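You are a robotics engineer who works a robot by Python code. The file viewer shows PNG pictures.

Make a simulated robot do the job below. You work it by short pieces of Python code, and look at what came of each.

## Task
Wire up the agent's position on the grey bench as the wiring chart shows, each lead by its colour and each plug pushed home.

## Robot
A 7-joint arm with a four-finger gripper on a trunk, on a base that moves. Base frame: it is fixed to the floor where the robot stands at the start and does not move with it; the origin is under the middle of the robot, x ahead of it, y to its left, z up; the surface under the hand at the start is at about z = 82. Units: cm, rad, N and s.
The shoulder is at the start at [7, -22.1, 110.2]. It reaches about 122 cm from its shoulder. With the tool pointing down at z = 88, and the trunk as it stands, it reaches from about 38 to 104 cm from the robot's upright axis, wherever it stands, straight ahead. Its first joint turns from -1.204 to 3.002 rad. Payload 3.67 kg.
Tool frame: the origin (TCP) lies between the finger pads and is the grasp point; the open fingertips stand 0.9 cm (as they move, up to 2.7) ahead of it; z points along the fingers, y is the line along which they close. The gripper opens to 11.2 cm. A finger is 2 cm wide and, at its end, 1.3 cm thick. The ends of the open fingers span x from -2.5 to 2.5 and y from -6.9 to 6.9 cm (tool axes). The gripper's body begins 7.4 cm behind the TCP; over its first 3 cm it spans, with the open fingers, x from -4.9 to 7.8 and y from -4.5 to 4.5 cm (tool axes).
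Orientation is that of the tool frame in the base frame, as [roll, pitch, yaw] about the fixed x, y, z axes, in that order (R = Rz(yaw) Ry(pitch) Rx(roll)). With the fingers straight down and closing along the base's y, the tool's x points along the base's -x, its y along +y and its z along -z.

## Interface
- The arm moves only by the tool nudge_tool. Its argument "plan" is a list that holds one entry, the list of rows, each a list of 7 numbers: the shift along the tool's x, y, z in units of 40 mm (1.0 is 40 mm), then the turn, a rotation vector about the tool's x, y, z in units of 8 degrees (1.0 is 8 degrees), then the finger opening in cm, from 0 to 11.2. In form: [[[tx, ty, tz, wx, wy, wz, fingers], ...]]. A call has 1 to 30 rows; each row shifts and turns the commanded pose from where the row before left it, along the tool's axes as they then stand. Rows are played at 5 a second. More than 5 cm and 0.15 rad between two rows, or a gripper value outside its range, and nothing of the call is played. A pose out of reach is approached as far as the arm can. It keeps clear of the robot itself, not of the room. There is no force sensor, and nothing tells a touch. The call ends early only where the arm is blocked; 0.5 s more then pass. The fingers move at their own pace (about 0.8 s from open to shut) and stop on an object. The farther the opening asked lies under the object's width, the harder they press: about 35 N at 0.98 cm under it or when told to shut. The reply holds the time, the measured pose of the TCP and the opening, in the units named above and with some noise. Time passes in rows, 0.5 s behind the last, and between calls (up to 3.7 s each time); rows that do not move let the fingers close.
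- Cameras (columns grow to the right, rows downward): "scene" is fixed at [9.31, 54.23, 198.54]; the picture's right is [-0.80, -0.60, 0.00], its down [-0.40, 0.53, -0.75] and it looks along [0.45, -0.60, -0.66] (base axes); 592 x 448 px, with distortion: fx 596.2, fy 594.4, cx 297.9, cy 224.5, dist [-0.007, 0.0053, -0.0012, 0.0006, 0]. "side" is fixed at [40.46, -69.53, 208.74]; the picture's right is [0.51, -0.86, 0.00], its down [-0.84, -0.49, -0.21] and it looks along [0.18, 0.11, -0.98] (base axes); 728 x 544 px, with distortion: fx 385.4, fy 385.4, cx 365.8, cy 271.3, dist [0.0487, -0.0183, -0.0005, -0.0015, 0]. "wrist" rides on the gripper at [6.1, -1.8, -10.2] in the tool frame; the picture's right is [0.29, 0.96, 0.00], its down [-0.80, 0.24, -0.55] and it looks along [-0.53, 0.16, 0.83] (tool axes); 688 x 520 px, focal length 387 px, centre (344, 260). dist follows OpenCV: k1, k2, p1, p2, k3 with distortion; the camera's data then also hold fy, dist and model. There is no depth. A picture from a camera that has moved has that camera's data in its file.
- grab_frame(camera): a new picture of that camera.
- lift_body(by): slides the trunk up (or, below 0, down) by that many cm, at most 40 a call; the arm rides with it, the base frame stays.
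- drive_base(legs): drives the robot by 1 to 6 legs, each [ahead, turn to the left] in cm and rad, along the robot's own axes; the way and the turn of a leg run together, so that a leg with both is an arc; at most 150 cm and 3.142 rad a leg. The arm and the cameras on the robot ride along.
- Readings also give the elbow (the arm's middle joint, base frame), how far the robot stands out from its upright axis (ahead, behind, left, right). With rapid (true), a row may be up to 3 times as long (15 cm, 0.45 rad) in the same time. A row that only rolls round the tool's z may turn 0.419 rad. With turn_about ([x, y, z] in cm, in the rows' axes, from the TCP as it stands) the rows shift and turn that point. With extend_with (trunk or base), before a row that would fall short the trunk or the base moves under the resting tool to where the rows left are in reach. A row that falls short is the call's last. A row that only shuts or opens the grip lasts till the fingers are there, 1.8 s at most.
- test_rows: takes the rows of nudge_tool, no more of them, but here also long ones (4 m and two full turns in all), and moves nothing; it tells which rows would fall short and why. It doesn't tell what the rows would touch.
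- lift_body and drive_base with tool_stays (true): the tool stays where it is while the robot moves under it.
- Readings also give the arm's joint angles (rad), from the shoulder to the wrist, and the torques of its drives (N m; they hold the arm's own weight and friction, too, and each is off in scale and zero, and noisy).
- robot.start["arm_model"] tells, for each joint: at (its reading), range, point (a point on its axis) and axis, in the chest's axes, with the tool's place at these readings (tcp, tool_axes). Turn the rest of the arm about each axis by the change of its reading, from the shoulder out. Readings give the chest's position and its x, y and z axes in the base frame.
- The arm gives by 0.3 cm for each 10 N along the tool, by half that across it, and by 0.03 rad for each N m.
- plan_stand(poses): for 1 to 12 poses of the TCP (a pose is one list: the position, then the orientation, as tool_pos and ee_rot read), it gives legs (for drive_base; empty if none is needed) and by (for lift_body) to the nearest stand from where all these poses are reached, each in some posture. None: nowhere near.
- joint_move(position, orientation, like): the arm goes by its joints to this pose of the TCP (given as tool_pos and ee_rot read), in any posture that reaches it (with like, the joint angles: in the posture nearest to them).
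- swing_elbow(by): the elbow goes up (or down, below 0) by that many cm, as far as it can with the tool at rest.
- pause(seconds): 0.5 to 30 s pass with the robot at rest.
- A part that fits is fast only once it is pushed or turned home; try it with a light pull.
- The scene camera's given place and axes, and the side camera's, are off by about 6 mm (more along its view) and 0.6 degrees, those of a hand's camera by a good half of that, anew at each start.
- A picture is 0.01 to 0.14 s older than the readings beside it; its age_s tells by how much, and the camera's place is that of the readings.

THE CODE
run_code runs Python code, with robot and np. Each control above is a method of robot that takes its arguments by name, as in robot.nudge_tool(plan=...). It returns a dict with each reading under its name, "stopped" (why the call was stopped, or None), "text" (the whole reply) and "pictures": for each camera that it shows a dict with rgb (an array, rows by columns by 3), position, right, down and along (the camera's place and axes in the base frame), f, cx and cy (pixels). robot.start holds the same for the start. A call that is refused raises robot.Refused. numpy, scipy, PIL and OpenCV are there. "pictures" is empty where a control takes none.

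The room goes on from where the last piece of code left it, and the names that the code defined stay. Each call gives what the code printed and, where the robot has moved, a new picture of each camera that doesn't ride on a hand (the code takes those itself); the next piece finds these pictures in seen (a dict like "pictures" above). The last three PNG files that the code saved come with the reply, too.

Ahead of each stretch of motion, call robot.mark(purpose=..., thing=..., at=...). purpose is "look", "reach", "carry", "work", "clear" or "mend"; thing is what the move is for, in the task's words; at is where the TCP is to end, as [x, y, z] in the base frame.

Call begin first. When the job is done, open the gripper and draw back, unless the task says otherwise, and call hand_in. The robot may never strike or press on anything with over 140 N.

Request:
begin()

```text
The code runs in /workdir/runs/start0.
time: 0.0
tool_pos: [69.33, -24.27, 119.41]
ee_rot: [3.141, -0.001, -3.141]
gripper_width: 11.17
joint angles: [2.869, 0.063, 0.016, 1.751, -0.072, -1.121, 0.03]
joint torques: [29.19, -3.07, 2.78, -15.23, -0.08, 0.35, 0.05]
elbow: [24.19, -25.13, 159.27]
trunk travel left (down, up): [-55.0, 29.0]
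robot x, y, heading: [-0.06, 0.24, 0.0]
stands out: [74.4, 28.0, 30.0, 32.1]
chest position: [0.05, 0.04, 110.26]
chest axes: [[1.0, 0.0, -0.0001], [0.0, 1.0, 0.0003], [0.0001, -0.0003, 1.0]]
at 0 s; pictures: scene, side
```

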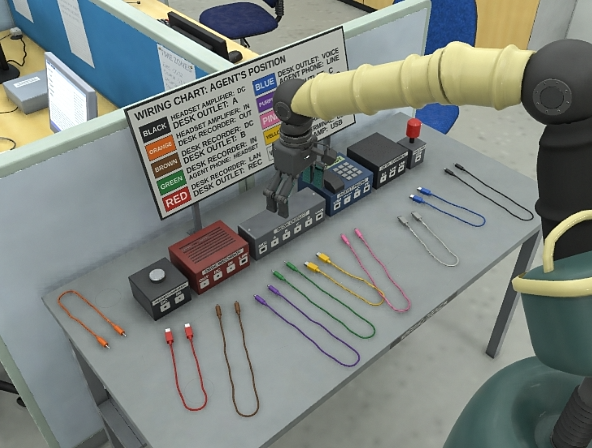

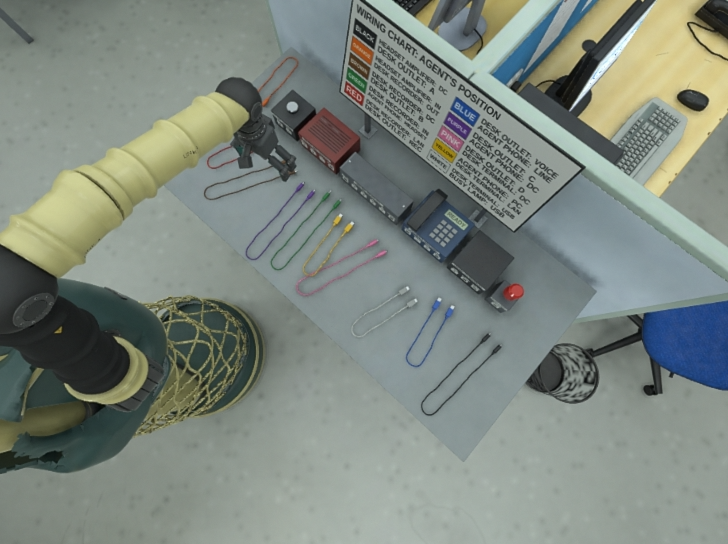

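```python
import numpy as np, cv2, json
from PIL import Image
print(robot.start.keys())
print(robot.start['arm_model'])
print(robot.start['text'])
P = robot.start['pictures']
for k,v in P.items():
    print(k, {a:b for a,b in v.items() if a!='rgb'})
w = robot.grab_frame(camera='wrist')
print(w['text'])
print({a:b for a,b in w['pictures']['wrist'].items() if a!='rgb'})
Image.fromarray(w['pictures']['wrist']['rgb']).resize((1376,1040),Image.LANCZOS).save('w0.png')
Image.fromarray(P['scene']['rgb']).crop((100,10,440,260)).resize((1360,1000),Image.LANCZOS).save('s0.png')
Image.fromarray(P['side']['rgb']).crop((320,0,620,240)).resize((1350,1080),Image.LANCZOS).save('d0.png')
```

```text
dict_keys(['stopped', 'text', 'time', 'tool_pos', 'ee_rot', 'gripper_width', 'joint angles', 'joint torques', 'elbow', 'trunk travel left (down, up)', 'robot x, y, heading', 'stands out', 'chest position', 'chest axes', 'pictures', 'arm_model'])
{'at': [2.8695, 0.06318, 0.01641, 1.75109, -0.07243, -1.11998, 0.03054], 'range': [[-1.15192, 2.96706], [-0.40143, 2.56563], [-2.56563, 2.56563], [0.03491, 2.51327], [-2.86234, 2.86234], [-2.00713, 2.00713], [-3.00197, 3.00197]], 'point': [[6.98, -13.58, 0.01], [6.98, -22.11, 0.02], [11.17, -23.09, 15.01], [24.45, -25.32, 49.03], [39.86, -25.11, 45.62], [69.23, -24.22, 31.4], [69.23, -24.22, 25.9]], 'axis': [[0.0, -1.0, 0.0003], [0.9632, -0.0001, -0.2687], [0.2681, -0.0628, 0.9613], [0.0011, 0.9979, 0.0648], [0.8997, 0.0273, -0.4356], [0.0305, -0.9995, 0.0003], [0.0002, -0.0003, -1.0]], 'slides': [False, False, False, False, False, False, False], 'tcp': [69.23, -24.23, 9.25], 'tool_axes': [[-1.0, 0.0, -0.0002], [0.0, 1.0, -0.0003], [0.0002, -0.0003, -1.0]]}
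time: 0.0
tool_pos: [69.33, -24.27, 119.41]
ee_rot: [3.141, -0.001, -3.141]
gripper_width: 11.17
joint angles: [2.869, 0.063, 0.016, 1.751, -0.072, -1.121, 0.03]
joint torques: [29.19, -3.07, 2.78, -15.23, -0.08, 0.35, 0.05]
elbow: [24.19, -25.13, 159.27]
trunk travel left (down, up): [-55.0, 29.0]
robot x, y, heading: [-0.06, 0.24, 0.0]
stands out: [74.4, 28.0, 30.0, 32.1]
chest position: [0.05, 0.04, 110.26]
chest axes: [[1.0, 0.0, -0.0001], [0.0, 1.0, 0.0003], [0.0001, -0.0003, 1.0]]
scene {'position': array([  9.31,  54.23, 198.54]), 'right': array([-0.7972, -0.6037,  0.    ]), 'down': array([-0.3991,  0.5271, -0.7503]), 'along': array([ 0.4529, -0.5981, -0.6611]), 'f': 596.2, 'cx': 297.9, 'cy': 224.5, 'fy': 594.4, 'dist': array([-0.007 ,  0.0053, -0.0012,  0.0006,  0.    ]), 'model': 'radial', 'age_s': 0.077}
wrist {'position': array([ 63.23, -26.27, 129.65]), 'right': array([-2.872e-01,  9.579e-01, -9.000e-04]), 'down': array([0.7968, 0.2395, 0.5548]), 'along': array([ 0.5317,  0.1586, -0.8319]), 'f': 386.7, 'cx': 344.0, 'cy': 260.0, 'age_s': 0.089}
side {'position': array([ 40.46, -69.53, 208.74]), 'right': array([ 0.5059, -0.8626,  0.    ]), 'down': array([-0.8432, -0.4945, -0.2111]), 'along': array([ 0.1821,  0.1068, -0.9775]), 'f': 385.4, 'cx': 365.8, 'cy': 271.3, 'fy': 385.4, 'dist': array([ 0.0487, -0.0183, -0.0005, -0.0015,  0.    ]), 'model': 'radial', 'age_s': 0.092}
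taken
{'position': array([ 63.23, -26.27, 129.65]), 'right': array([-2.872e-01,  9.579e-01, -9.000e-04]), 'down': array([0.7968, 0.2395, 0.5548]), 'along': array([ 0.5317,  0.1586, -0.8319]), 'f': 386.7, 'cx': 344.0, 'cy': 260.0, 'age_s': 0.089}
at 0 s; pictures: w0.png, s0.png, d0.png
```

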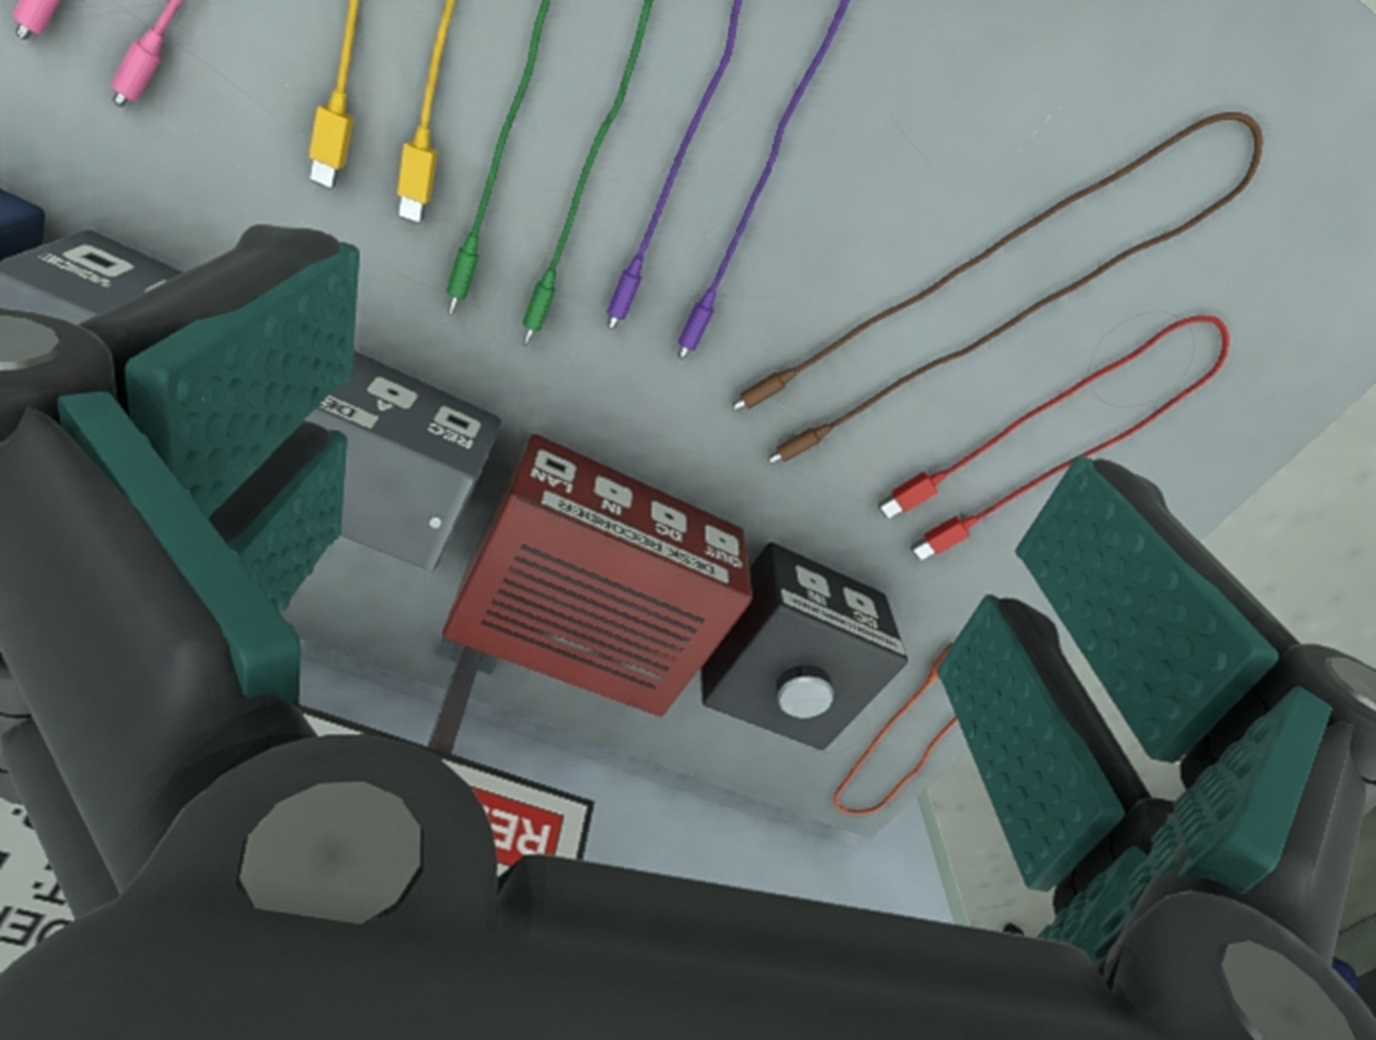

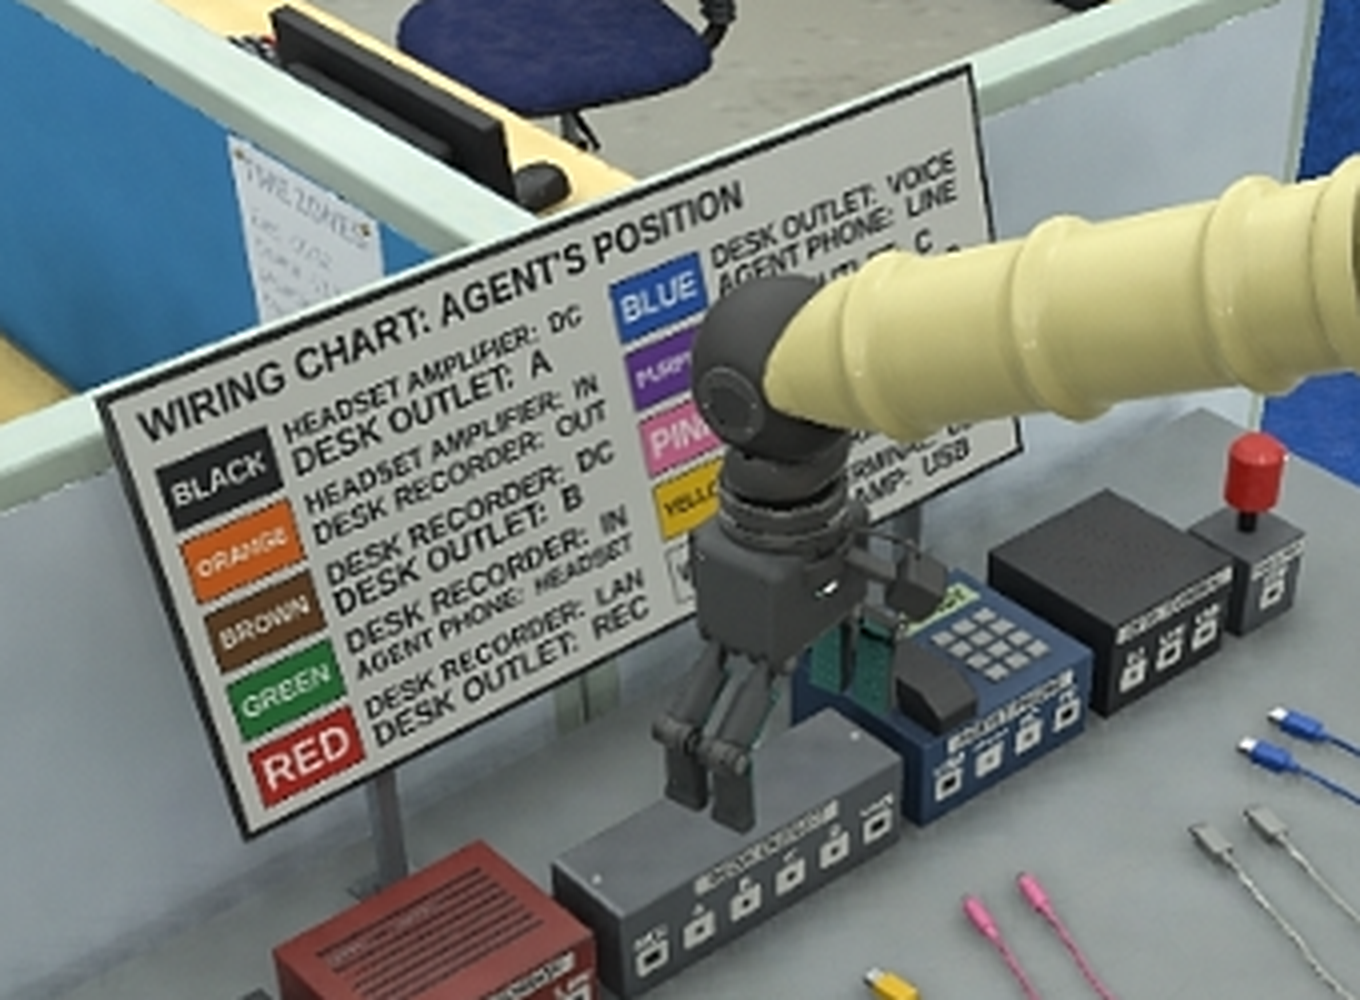

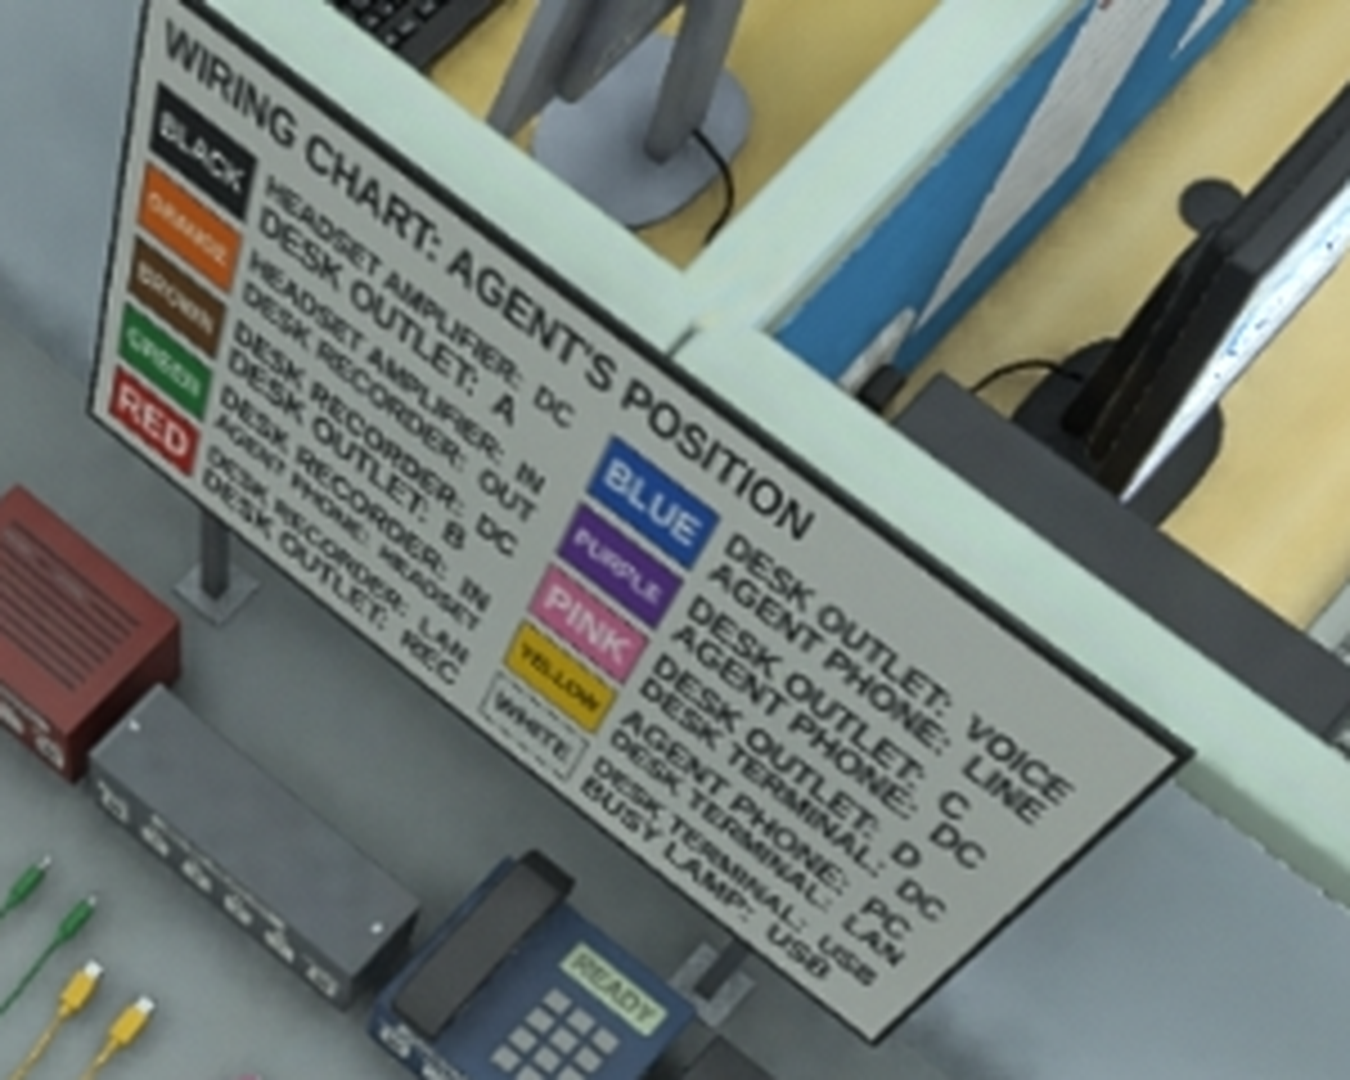

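```python
from scipy.spatial.transform import Rotation as Rot
def grab(cam,n=1):
    ims=[]
    for i in range(n):
        r=robot.grab_frame(camera=cam); p=r['pictures'][cam]; ims.append(p['rgb'].astype(np.float32))
    p=dict(p); p['rgb']=np.clip(np.mean(ims,0)+.5,0,255).astype(np.uint8); p['f32']=np.mean(ims,0)
    return p
def camR(p): return np.array([p['right'],p['down'],p['along']],float)
def proj(p,X):
    X=np.asarray(X,float); sh=X.shape[:-1]
    c=(X.reshape(-1,3)-p['position'])@camR(p).T
    x=c[:,0]/c[:,2]; y=c[:,1]/c[:,2]
    if 'dist' in p:
        k1,k2,p1,p2,k3=p['dist']; r2=x*x+y*y; g=1+k1*r2+k2*r2**2+k3*r2**3
        x,y=x*g+2*p1*x*y+p2*(r2+2*x*x), y*g+p1*(r2+2*y*y)+2*p2*x*y
    return np.stack([p['f']*x+p['cx'],p.get('fy',p['f'])*y+p['cy']],-1).reshape(sh+(2,))
def ray(p,uv):
    uv=np.asarray(uv,float)
    K=np.array([[p['f'],0,p['cx']],[0,p.get('fy',p['f']),p['cy']],[0,0,1]])
    n=cv2.undistortPoints(uv.reshape(-1,1,2),K,np.asarray(p.get('dist',np.zeros(5)),float)).reshape(-1,2)
    d=np.c_[n,np.ones(len(n))]@camR(p); d/=np.linalg.norm(d,axis=1)[:,None]
    return d.reshape(uv.shape[:-1]+(3,))
def onz(p,uv,z):
    d=ray(p,uv); t=(z-p['position'][2])/d[...,2]
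    return p['position']+d*t[...,None]
def tri(obs):
    A=np.zeros((3,3));b=np.zeros(3)
    for p,uv in obs:
        d=ray(p,uv);M=np.eye(3)-np.outer(d,d);A+=M;b+=M@p['position']
    X=np.linalg.solve(A,b)
    return X,[np.round(proj(p,X)-np.array(uv),1) for p,uv in obs]
def crop(p,box,s,name,grid=10):
    x0,y0,x1,y1=box
    im=np.array(Image.fromarray(p['rgb']).crop(box).resize((int((x1-x0)*s),int((y1-y0)*s)),Image.BICUBIC))
    if grid:
        for x in range(int(np.ceil(x0/grid))*grid,x1,grid):
            X=int((x-x0+.5)*s); cv2.line(im,(X,0),(X,8),(255,255,0),1); cv2.putText(im,str(x),(X-12,20),0,0.38,(255,255,0),1)
        for y in range(int(np.ceil(y0/grid))*grid,y1,grid):
            Y=int((y-y0+.5)*s); cv2.line(im,(0,Y),(8,Y),(255,255,0),1); cv2.putText(im,str(y),(10,Y+4),0,0.38,(255,255,0),1)
    if name: Image.fromarray(im).save(name)
    return im
def ortho(p,z,xr,yr,s,name,grid=5):
    # picture: up = +x, left = +y
    xs=np.arange(xr[1],xr[0],-1/s); ys=np.arange(yr[1],yr[0],-1/s)
    Y,X=np.meshgrid(ys,xs)
    uv=proj(p,np.stack([X,Y,np.full_like(X,z)],-1)).astype(np.float32)
    im=cv2.remap(p['rgb'],uv[...,0],uv[...,1],cv2.INTER_CUBIC)
    if grid:
        ov=im.copy()
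        for x in np.arange(np.ceil(xr[0]/grid)*grid,xr[1],grid):
            r=int(round((xr[1]-x)*s)); cv2.line(ov,(0,r),(im.shape[1],r),(0,255,255),1); cv2.putText(im,'%g'%x,(2,r-2),0,0.4,(255,255,0),1); cv2.putText(ov,'%g'%x,(2,r-2),0,0.4,(255,255,0),1)
        for y in np.arange(np.ceil(yr[0]/grid)*grid,yr[1],grid):
            c=int(round((yr[1]-y)*s)); cv2.line(ov,(c,0),(c,im.shape[0]),(0,255,255),1); cv2.putText(im,'%g'%y,(c+2,12),0,0.4,(255,255,0),1); cv2.putText(ov,'%g'%y,(c+2,12),0,0.4,(255,255,0),1)
        im=cv2.addWeighted(im,.8,ov,.2,0)
    if name: Image.fromarray(im).save(name)
    return im
S0=grab('scene',8); D0=grab('side',8); W0=grab('wrist',8)
a=ortho(S0,82,(30,110),(-110,40),10,'a.png')
b=ortho(D0,82,(30,110),(-110,40),10,'b.png')
c=ortho(W0,82,(30,110),(-110,40),10,'c.png')
```

```text
at 0 s; pictures: a.png, b.png, c.png
```

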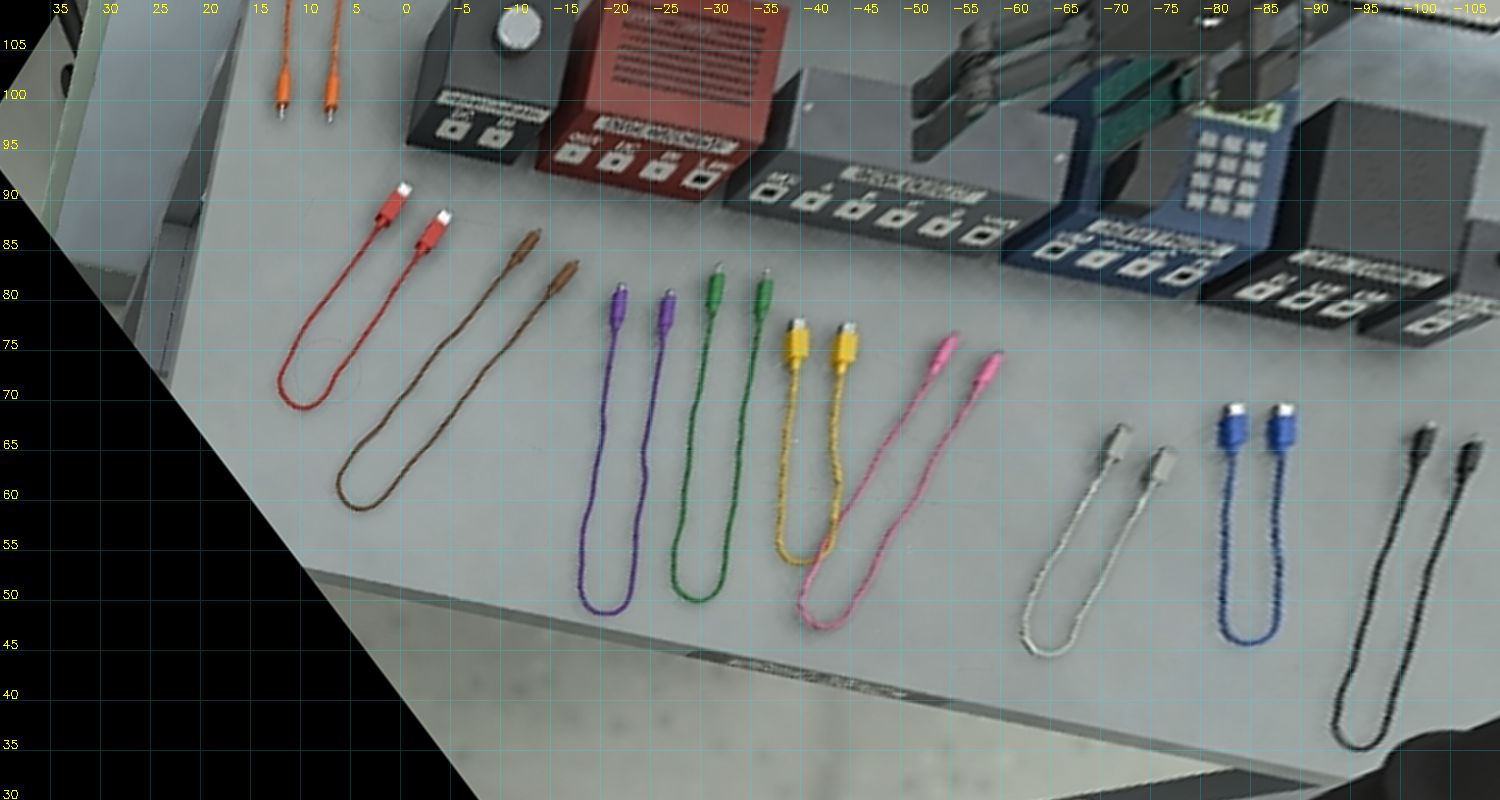

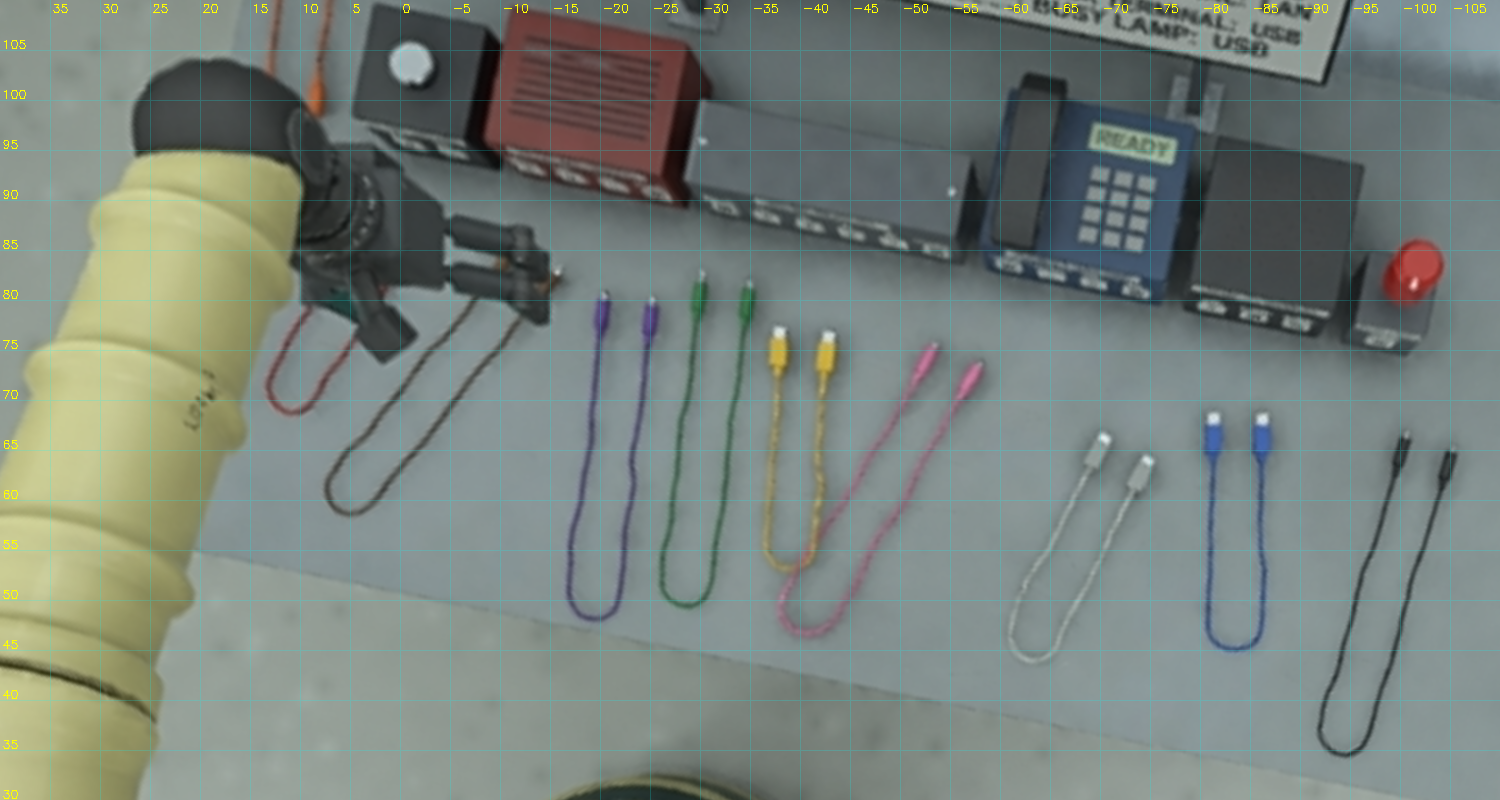

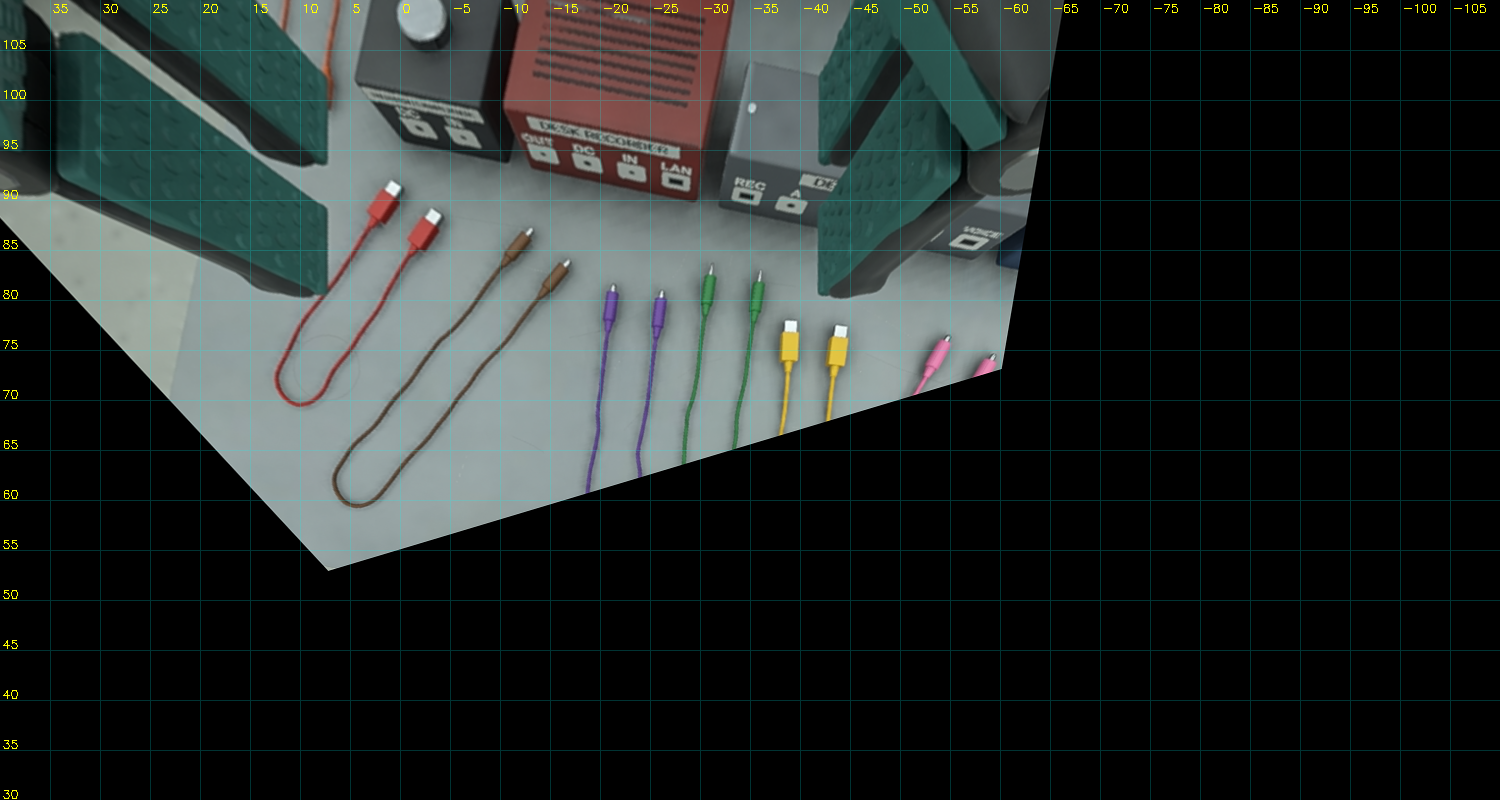

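```python
import time
crop(W0,(150,170,470,340),4.5,'a.png',20)
crop(S0,(230,140,440,275),7,'b.png',10)
crop(W0,(40,10,380,190),4.2,'c.png',20)
```

```text
at 0 s; pictures: a.png, b.png, c.png
```

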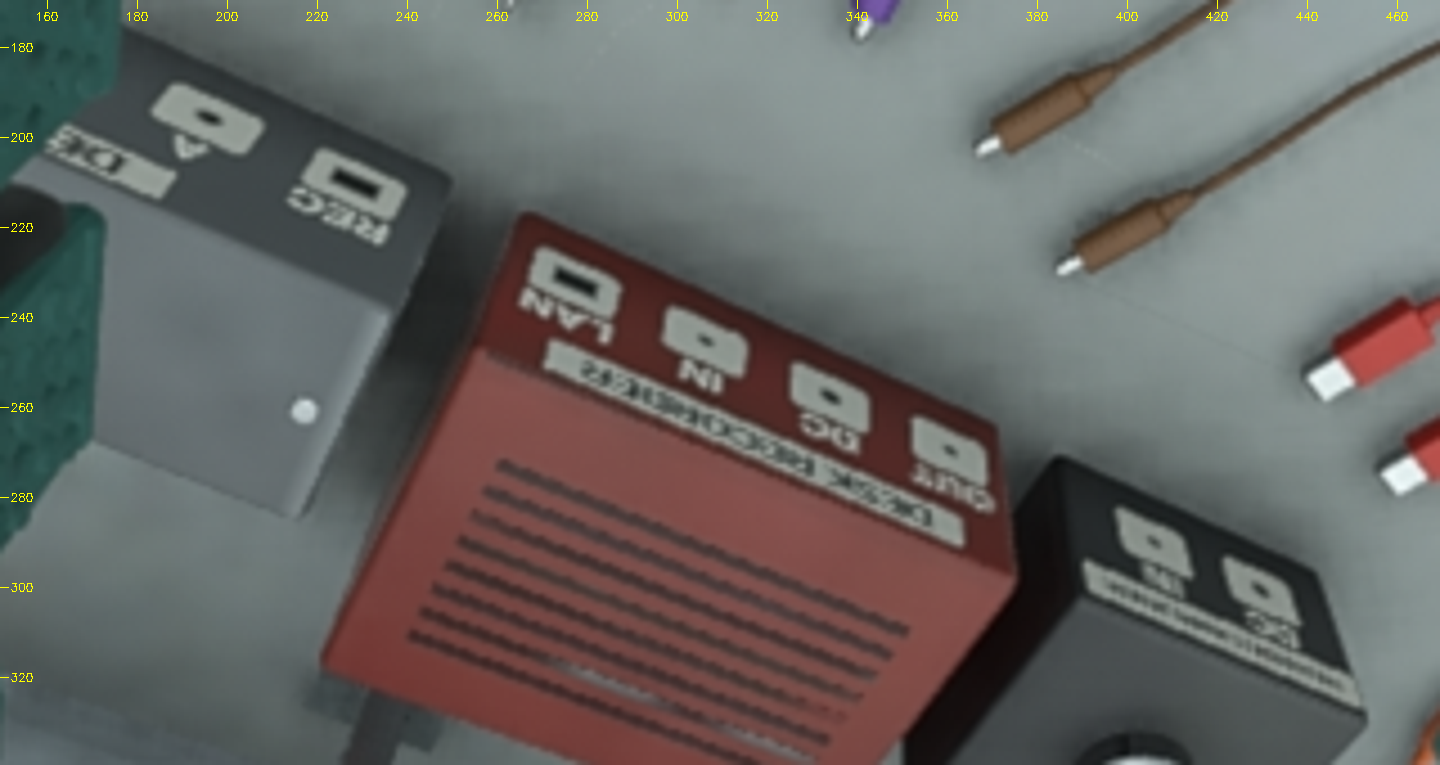

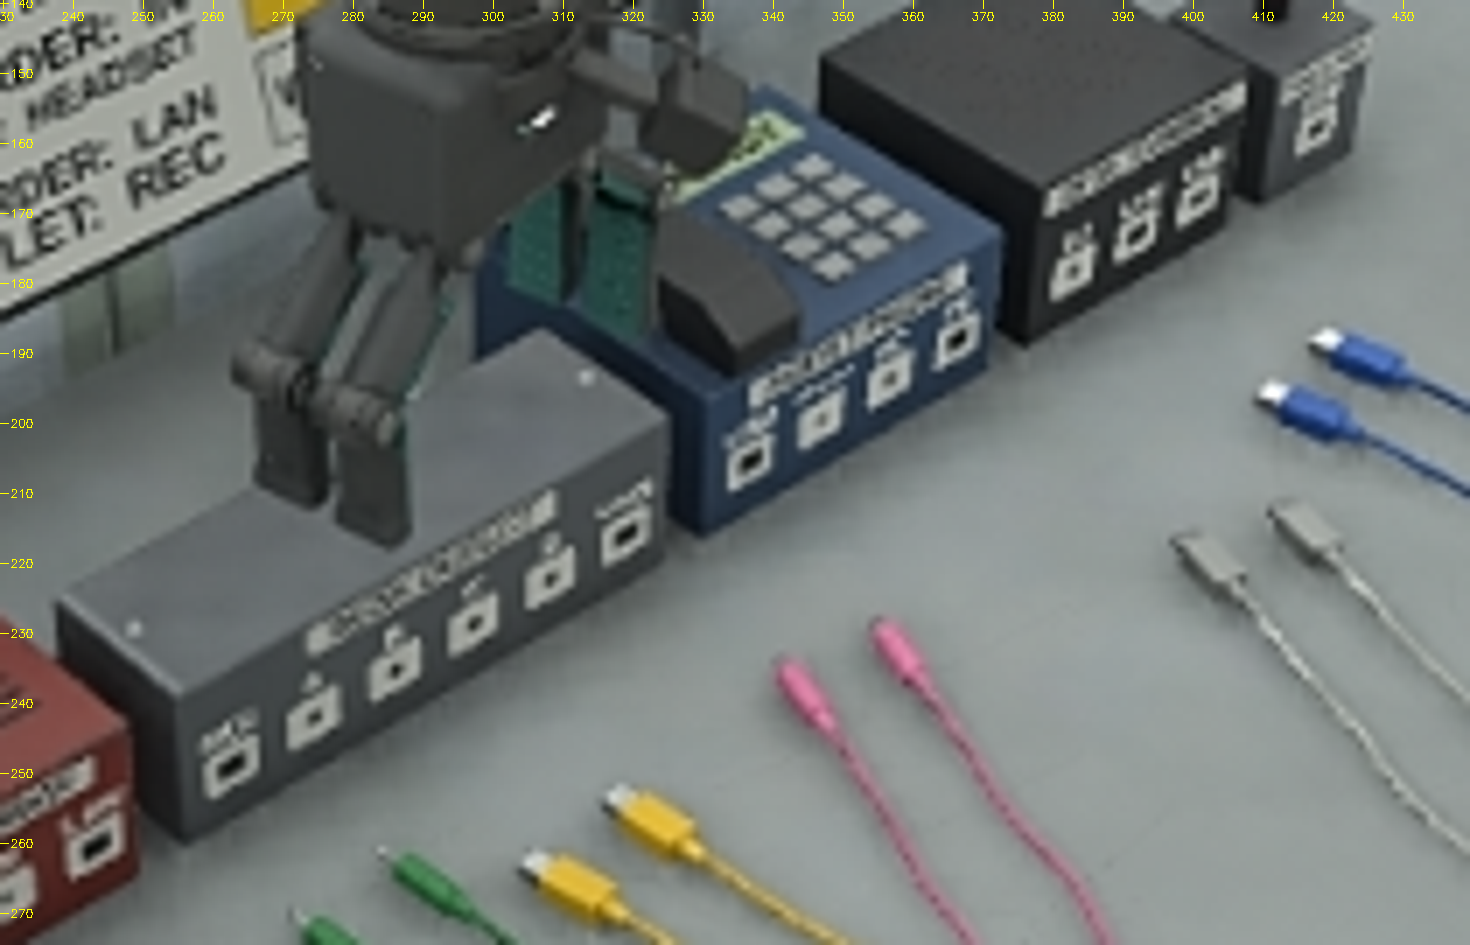

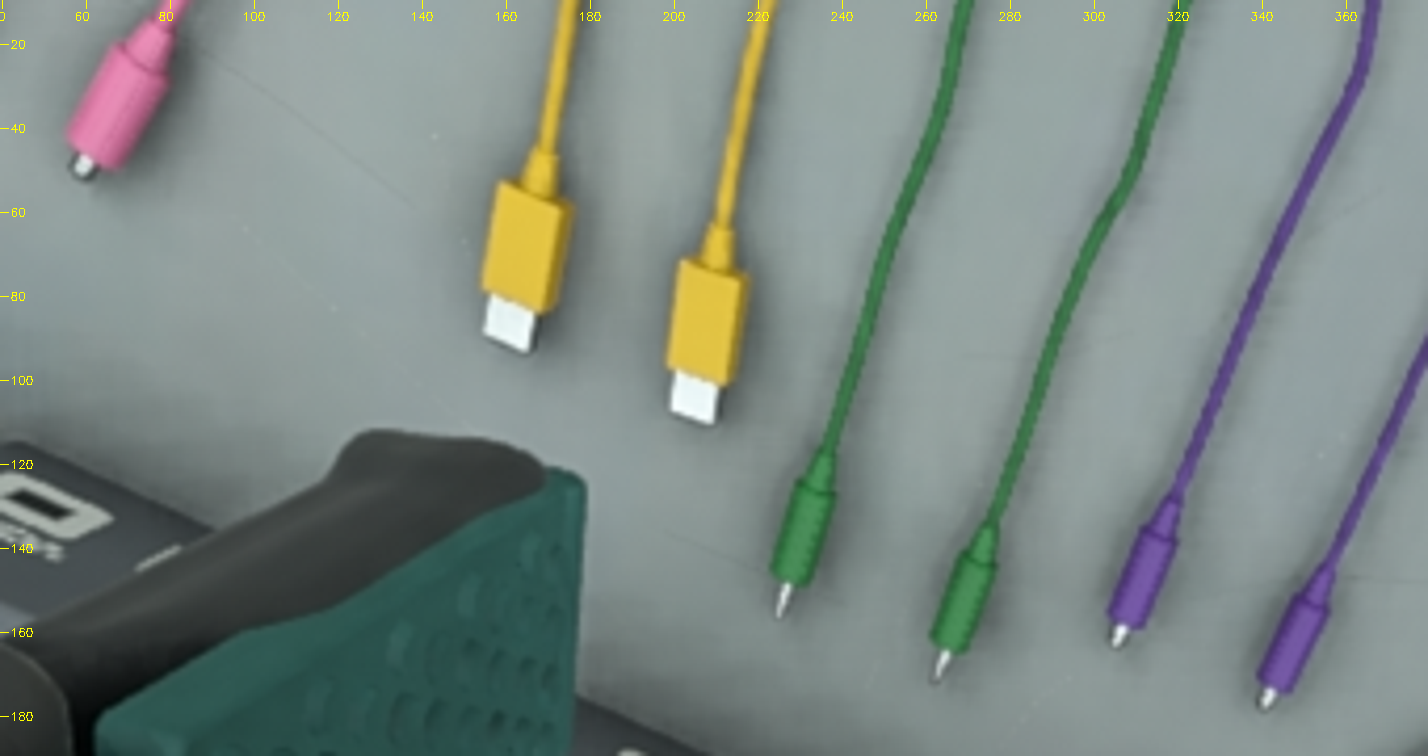

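```python
def cp(x0,y0,s): return lambda X,Y:(x0+X/s-.5,y0+Y/s-.5)
wa=cp(150,170,4.5); sb=cp(230,140,7); wc=cp(40,10,4.2)
Wp=dict(oA=wa(208,117),oREC=wa(355,185),rLAN=wa(575,283),rIN=wa(706,341),rDC=wa(830,397),rOUT=wa(950,451),aIN=wa(1154,541),aDC=wa(1262,591),oVOICE=wc(38,505))
Sp=dict(rLAN=sb(95,848),oREC=sb(231,766),oA=sb(314,717),oB=sb(394,669),oC=sb(473,623),oD=sb(550,579),oVOICE=sb(625,535),pLINE=sb(750,461),pHEAD=sb(821,419),pDC=sb(890,378),pPC=sb(957,339),tDC=sb(1074,272),tLAN=sb(1136,233),tUSB=sb(1197,196),lUSB=sb(1315,130))
for k in Wp:
    if k in Sp: print(k,tri([(W0,Wp[k]),(S0,Sp[k])]))
crop(S0,(45,215,255,365),7,'a.png',10)
crop(D0,(230,40,420,230),6,'b.png',10)
crop(D0,(360,170,550,380),5.5,'c.png',10)
```

```text
oA (array([ 87.43509829, -38.10722171,  85.66448163]), [array([-0. , -0.1]), array([-0., -0.])])
oREC (array([ 88.33817976, -34.00334868,  85.61186801]), [array([-0. , -0.4]), array([-0.1, -0.1])])
rLAN (array([ 89.74255115, -27.48646375,  85.43405604]), [array([ 0. , -0.6]), array([-0.2, -0.2])])
oVOICE (array([ 84.01173199, -54.45288024,  85.7858572 ]), [array([-0.2, -0.2]), array([-0., -0.])])
at 0 s; pictures: a.png, b.png, c.png
```

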